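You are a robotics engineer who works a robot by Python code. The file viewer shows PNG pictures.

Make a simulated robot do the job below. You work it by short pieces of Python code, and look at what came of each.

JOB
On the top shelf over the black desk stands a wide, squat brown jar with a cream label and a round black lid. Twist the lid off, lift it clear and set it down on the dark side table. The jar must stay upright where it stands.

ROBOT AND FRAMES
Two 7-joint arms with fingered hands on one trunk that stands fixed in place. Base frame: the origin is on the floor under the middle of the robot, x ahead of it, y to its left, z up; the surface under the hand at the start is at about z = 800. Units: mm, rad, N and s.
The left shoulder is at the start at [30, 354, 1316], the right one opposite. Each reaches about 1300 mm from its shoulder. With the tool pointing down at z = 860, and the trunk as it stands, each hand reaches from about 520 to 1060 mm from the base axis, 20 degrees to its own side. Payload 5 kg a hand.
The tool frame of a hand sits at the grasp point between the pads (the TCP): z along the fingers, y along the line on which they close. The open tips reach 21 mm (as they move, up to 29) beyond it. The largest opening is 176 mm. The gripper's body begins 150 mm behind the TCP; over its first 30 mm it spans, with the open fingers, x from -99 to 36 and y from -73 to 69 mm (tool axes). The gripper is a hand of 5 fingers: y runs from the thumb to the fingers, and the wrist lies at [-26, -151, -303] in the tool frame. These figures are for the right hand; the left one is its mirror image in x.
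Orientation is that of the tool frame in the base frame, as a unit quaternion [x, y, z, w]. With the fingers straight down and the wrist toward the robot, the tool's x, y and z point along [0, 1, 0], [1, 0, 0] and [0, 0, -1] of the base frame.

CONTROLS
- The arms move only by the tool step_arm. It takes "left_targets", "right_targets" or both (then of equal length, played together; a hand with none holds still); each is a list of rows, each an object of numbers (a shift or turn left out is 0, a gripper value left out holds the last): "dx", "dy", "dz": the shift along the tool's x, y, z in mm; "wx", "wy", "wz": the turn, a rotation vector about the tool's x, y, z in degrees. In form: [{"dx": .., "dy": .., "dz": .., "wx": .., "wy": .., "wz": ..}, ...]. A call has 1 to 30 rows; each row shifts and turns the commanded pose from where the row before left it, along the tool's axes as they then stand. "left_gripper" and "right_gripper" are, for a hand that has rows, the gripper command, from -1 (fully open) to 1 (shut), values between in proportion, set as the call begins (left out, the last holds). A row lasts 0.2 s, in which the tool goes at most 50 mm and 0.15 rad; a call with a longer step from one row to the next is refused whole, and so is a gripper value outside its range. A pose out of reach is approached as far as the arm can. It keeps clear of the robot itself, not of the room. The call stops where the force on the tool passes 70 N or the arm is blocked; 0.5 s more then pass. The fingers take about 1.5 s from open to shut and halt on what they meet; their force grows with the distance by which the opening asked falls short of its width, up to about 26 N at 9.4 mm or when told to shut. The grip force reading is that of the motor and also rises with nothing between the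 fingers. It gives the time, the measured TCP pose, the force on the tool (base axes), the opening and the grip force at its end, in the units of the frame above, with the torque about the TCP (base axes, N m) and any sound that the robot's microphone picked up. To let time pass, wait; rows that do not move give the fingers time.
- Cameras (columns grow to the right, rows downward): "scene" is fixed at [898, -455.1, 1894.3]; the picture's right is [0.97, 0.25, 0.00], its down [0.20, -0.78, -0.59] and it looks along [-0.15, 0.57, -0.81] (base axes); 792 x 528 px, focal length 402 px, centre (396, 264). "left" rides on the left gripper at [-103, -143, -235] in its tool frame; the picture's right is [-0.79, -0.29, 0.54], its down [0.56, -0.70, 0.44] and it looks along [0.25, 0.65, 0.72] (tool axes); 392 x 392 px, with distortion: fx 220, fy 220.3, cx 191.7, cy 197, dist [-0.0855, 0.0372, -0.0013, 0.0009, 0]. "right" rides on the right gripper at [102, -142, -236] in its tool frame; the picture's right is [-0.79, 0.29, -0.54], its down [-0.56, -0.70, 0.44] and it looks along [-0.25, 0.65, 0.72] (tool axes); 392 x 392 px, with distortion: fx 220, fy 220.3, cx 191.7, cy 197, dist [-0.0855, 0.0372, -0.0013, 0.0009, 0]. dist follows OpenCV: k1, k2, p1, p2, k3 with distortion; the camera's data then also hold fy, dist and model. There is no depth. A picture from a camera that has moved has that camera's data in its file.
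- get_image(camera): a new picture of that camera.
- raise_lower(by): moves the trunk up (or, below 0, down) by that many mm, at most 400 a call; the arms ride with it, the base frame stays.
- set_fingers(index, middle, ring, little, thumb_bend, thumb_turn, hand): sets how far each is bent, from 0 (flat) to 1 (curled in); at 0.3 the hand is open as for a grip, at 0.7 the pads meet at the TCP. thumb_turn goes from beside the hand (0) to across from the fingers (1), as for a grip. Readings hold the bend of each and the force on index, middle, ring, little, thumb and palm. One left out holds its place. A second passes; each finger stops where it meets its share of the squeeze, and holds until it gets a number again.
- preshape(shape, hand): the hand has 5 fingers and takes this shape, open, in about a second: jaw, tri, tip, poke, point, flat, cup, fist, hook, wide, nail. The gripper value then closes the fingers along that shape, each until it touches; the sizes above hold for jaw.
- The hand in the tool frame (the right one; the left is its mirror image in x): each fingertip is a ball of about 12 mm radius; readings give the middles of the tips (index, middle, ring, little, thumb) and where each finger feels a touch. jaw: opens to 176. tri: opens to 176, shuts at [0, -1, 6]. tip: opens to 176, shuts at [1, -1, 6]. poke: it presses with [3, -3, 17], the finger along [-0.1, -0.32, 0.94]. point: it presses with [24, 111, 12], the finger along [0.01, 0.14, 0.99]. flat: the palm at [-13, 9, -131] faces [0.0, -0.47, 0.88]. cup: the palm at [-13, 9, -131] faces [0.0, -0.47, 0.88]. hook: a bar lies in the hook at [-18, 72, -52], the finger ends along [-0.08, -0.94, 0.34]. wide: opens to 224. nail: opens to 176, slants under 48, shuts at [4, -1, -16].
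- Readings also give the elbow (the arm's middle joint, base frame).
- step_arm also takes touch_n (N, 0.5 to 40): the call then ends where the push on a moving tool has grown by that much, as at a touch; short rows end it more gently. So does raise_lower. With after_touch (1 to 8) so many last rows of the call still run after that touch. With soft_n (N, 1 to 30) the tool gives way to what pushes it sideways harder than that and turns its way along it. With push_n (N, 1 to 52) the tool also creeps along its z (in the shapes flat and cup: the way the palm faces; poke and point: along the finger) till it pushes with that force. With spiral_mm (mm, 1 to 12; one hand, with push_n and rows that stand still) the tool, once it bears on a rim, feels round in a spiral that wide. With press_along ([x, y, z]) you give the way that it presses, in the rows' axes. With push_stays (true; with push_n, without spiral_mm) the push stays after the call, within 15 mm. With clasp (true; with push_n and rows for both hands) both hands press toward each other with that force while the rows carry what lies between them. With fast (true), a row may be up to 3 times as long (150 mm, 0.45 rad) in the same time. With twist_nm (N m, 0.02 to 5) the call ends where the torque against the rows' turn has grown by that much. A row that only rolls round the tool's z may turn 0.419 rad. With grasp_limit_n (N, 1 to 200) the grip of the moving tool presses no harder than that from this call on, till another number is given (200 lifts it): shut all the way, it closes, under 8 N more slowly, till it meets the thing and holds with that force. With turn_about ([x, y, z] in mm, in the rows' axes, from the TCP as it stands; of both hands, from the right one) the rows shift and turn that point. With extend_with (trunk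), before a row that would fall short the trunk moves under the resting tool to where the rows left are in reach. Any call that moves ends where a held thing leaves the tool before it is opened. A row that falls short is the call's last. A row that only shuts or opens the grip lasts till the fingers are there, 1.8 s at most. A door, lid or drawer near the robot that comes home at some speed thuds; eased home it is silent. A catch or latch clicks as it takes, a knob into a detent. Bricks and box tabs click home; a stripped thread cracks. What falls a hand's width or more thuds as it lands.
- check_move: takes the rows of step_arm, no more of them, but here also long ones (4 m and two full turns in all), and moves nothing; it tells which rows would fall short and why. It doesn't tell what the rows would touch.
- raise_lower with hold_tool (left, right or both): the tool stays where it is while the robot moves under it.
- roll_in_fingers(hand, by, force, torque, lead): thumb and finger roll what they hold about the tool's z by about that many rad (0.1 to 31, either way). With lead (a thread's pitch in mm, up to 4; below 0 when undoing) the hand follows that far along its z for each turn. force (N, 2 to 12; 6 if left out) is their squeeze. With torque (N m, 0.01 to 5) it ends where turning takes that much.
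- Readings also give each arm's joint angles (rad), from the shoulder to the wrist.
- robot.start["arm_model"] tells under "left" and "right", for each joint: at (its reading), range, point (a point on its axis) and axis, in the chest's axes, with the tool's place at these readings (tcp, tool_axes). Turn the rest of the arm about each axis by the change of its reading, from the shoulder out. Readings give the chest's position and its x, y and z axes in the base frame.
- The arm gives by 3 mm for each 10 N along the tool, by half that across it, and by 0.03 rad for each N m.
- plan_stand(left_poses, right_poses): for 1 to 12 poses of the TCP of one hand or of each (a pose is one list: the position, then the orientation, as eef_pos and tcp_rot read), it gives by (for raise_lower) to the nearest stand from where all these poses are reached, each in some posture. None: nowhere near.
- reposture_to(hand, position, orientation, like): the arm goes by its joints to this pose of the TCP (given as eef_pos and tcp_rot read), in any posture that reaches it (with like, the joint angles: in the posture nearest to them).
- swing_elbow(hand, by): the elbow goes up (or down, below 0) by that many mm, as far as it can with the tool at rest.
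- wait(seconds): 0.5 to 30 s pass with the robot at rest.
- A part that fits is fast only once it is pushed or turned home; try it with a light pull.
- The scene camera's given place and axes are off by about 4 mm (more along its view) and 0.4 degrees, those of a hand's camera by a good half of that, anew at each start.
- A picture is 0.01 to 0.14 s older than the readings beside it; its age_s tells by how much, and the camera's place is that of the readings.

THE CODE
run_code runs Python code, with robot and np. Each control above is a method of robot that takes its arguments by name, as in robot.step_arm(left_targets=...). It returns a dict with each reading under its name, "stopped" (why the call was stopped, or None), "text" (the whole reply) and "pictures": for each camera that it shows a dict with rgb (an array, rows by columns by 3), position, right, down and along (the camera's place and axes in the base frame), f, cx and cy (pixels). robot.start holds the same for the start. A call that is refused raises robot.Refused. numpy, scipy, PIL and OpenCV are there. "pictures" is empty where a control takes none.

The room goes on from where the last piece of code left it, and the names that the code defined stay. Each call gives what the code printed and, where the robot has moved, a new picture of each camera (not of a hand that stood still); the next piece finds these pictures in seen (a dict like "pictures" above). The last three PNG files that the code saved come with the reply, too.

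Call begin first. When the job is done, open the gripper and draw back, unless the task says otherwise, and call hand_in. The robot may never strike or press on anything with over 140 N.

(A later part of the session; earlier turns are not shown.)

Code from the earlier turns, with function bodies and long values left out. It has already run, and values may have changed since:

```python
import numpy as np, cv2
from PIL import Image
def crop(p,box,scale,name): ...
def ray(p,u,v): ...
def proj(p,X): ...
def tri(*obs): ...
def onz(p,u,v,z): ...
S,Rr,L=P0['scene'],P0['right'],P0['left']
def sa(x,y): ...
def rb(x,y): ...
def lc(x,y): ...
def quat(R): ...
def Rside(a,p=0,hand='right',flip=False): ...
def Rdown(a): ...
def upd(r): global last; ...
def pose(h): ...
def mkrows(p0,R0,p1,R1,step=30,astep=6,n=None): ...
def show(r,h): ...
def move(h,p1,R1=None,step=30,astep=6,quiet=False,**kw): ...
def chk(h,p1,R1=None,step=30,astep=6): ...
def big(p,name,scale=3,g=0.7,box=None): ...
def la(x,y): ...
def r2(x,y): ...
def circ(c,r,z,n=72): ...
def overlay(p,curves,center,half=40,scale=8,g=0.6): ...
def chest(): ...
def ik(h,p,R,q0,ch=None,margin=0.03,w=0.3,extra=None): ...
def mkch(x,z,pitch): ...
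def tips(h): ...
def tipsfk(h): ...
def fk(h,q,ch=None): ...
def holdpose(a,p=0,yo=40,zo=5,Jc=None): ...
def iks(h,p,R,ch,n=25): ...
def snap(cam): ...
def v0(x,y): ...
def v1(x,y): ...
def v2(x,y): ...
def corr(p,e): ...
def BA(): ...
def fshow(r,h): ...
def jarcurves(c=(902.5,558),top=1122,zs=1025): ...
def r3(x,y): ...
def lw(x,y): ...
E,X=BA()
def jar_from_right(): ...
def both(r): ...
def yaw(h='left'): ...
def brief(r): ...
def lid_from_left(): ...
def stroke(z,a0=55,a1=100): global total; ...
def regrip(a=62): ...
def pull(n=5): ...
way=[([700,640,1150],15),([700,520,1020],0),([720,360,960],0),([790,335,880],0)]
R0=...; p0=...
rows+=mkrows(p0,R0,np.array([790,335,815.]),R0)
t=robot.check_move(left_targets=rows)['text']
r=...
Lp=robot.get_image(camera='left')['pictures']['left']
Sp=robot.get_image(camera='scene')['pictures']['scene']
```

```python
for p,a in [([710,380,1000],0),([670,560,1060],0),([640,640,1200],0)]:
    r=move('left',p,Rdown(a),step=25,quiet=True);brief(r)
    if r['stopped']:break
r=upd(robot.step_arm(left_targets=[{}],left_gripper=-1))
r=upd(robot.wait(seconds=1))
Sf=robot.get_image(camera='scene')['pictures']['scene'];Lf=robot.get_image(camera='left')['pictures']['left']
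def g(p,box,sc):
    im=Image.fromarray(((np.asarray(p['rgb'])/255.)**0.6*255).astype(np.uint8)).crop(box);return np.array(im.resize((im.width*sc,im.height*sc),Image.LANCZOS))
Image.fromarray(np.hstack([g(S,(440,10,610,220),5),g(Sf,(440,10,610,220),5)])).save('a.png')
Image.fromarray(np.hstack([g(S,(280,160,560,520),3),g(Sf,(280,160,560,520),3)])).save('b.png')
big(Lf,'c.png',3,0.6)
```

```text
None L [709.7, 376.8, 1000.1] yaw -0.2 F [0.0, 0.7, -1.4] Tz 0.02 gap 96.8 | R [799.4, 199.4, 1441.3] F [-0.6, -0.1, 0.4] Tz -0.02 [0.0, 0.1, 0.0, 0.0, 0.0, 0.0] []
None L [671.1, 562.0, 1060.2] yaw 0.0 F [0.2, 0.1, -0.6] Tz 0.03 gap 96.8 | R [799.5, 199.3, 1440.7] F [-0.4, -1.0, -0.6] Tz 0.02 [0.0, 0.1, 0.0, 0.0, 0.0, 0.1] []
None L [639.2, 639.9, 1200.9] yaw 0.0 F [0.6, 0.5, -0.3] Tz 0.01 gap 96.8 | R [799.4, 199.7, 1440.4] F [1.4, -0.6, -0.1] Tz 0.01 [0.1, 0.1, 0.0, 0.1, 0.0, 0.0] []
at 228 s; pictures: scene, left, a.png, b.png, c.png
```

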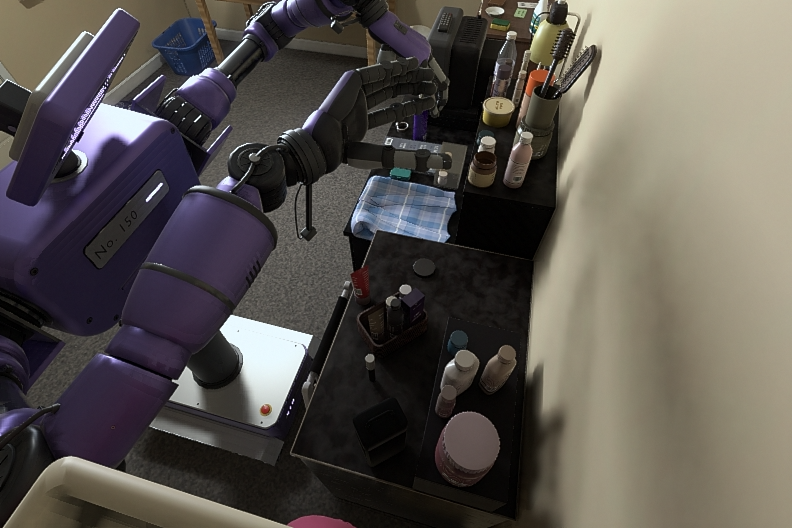

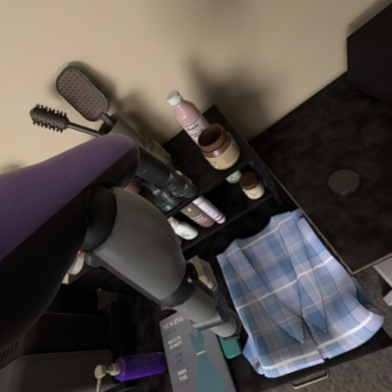

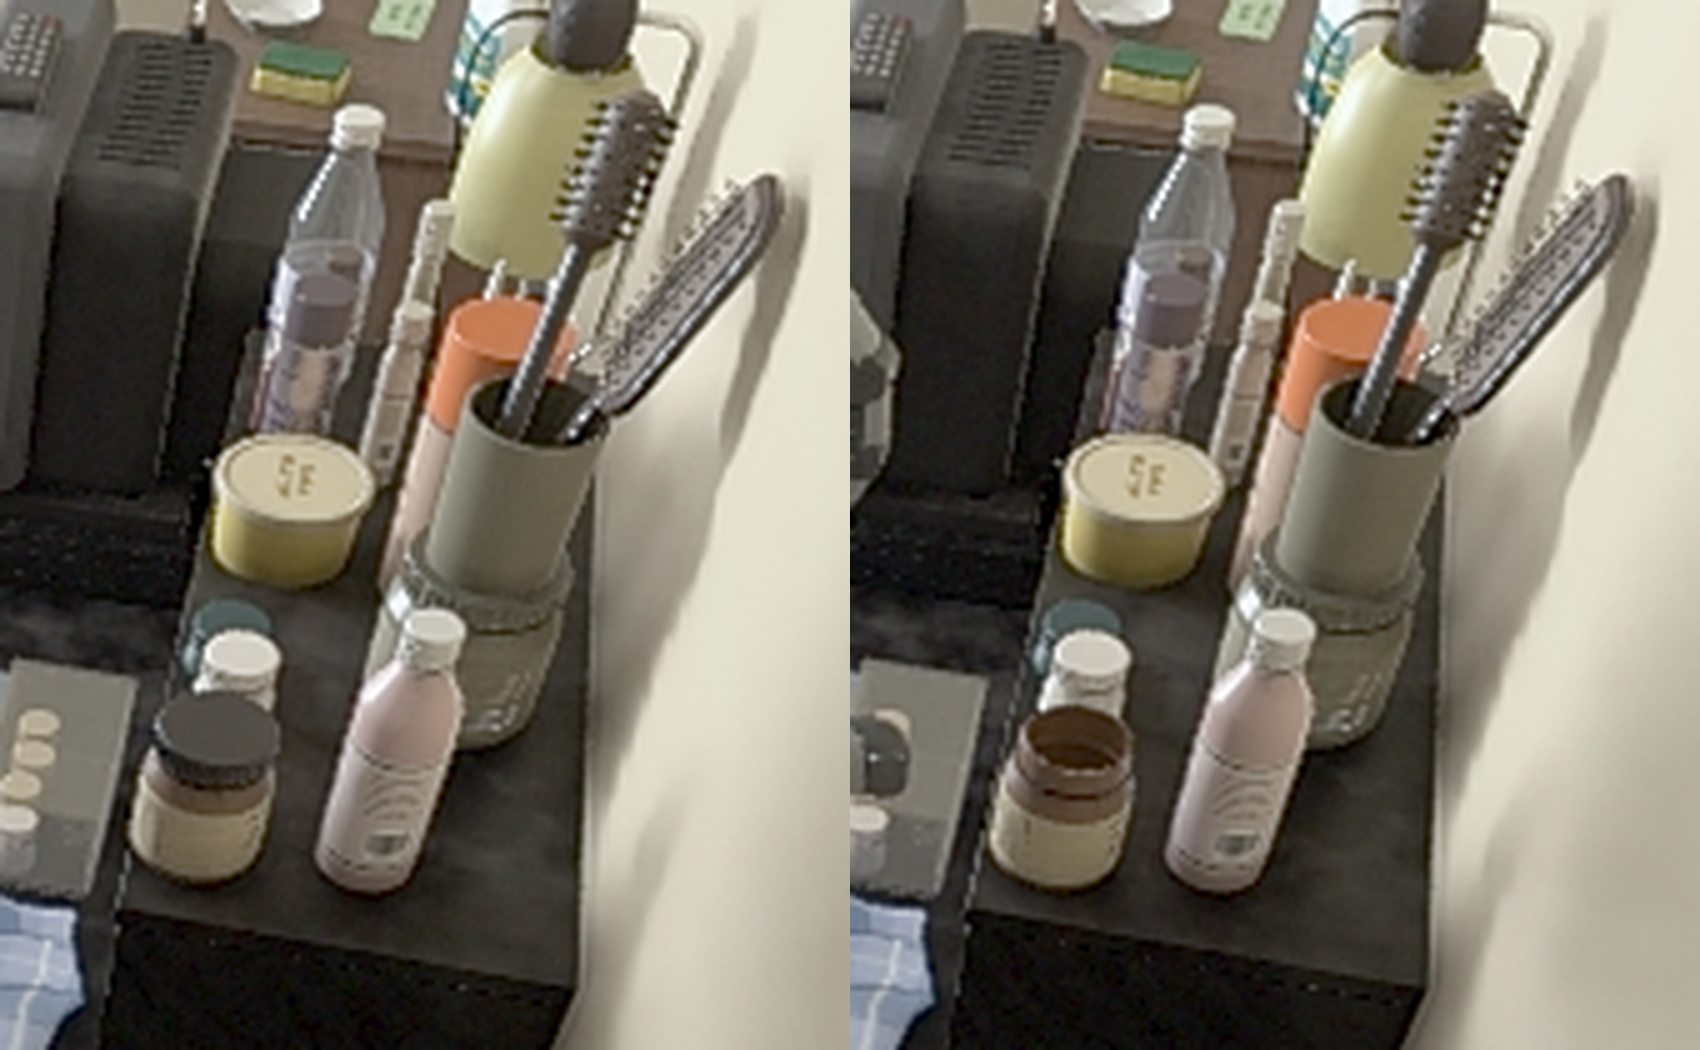

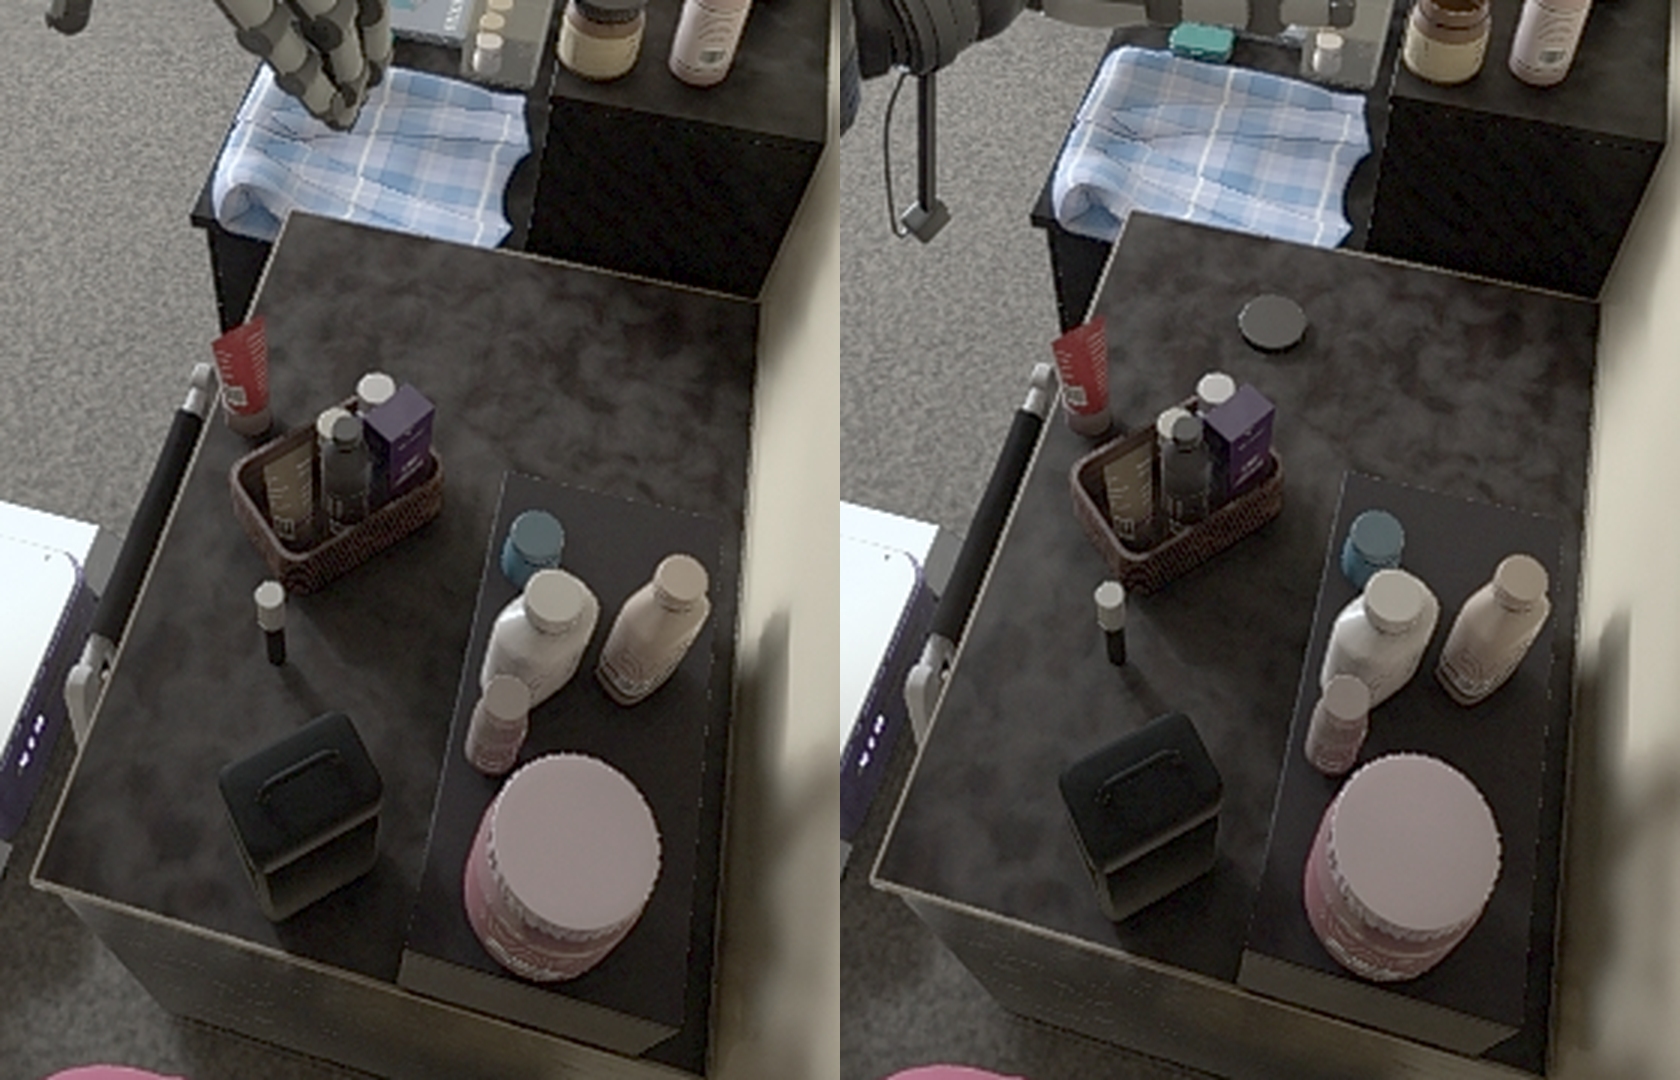

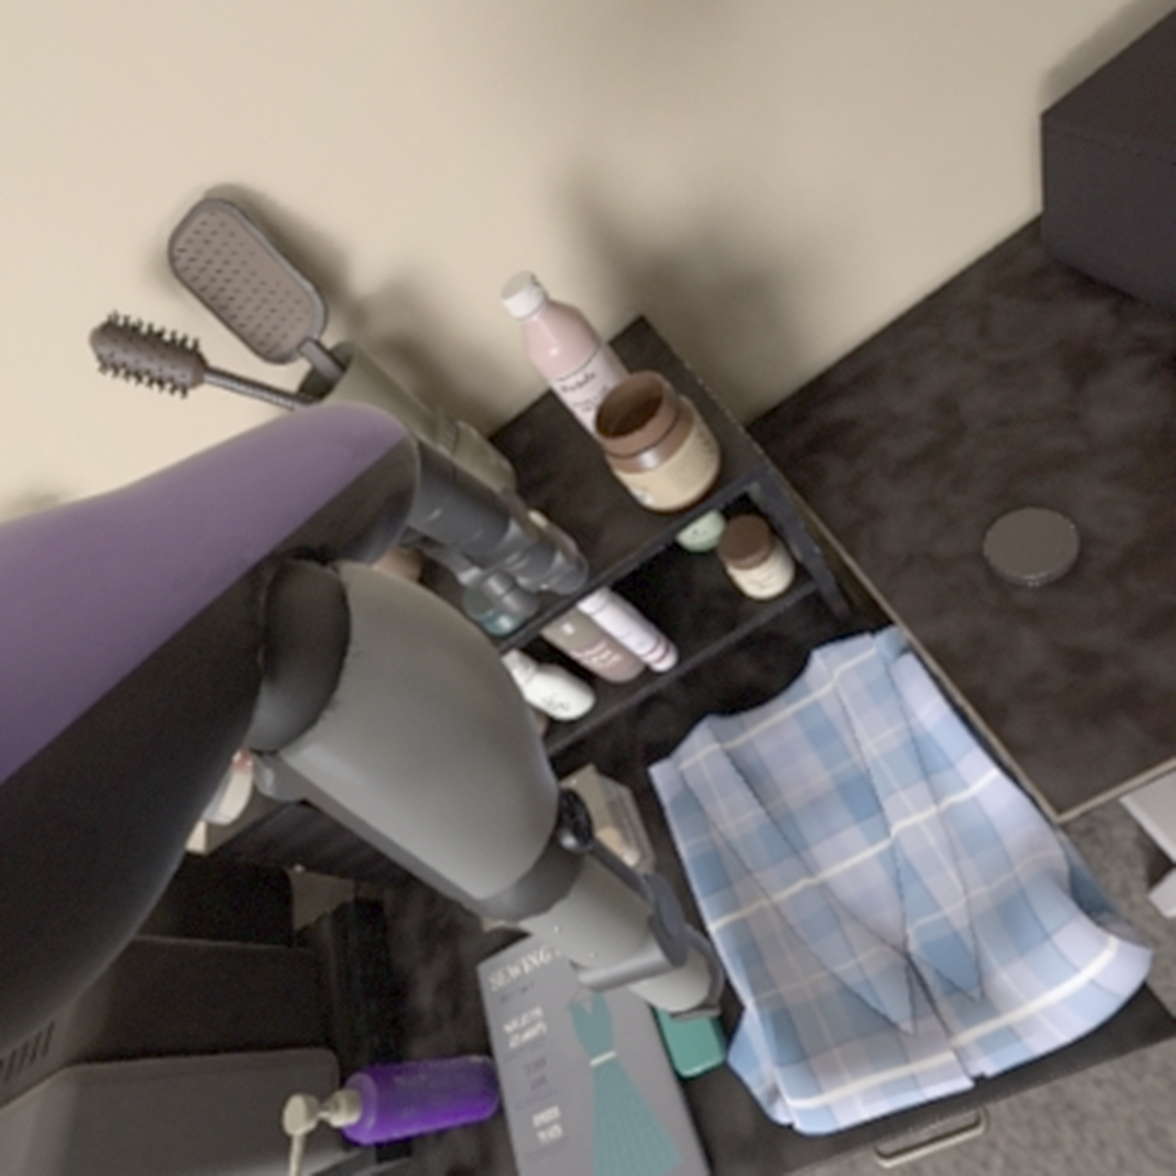

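```python
Sc,Lc=corr(Sf,E['scene']),corr(Lf,E['left'])
m,res=tri((Sc,440+(1078-850)/5-.5,10+738/5-.5),(Lc,631/3-.5,404/3-.5));print('jar mouth',m,res,'shift',np.linalg.norm(m[:2]-[903.1,557.9]))
print('lid',tri((Sc,280+(1272-840)/3-.5,160+321/3-.5),(Lc,1031/3-.5,543/3-.5)))
```

```text
jar mouth [ 910.677  552.205 1123.066] [0.1, 0.1] shift 9.478421370466666
lid (array([787.359, 333.29 , 817.895]), [1.2, 1.2])
at 228 s; pictures: none, as the robot has not moved
```

Request:
hand_in()

```text
Handed in.
```

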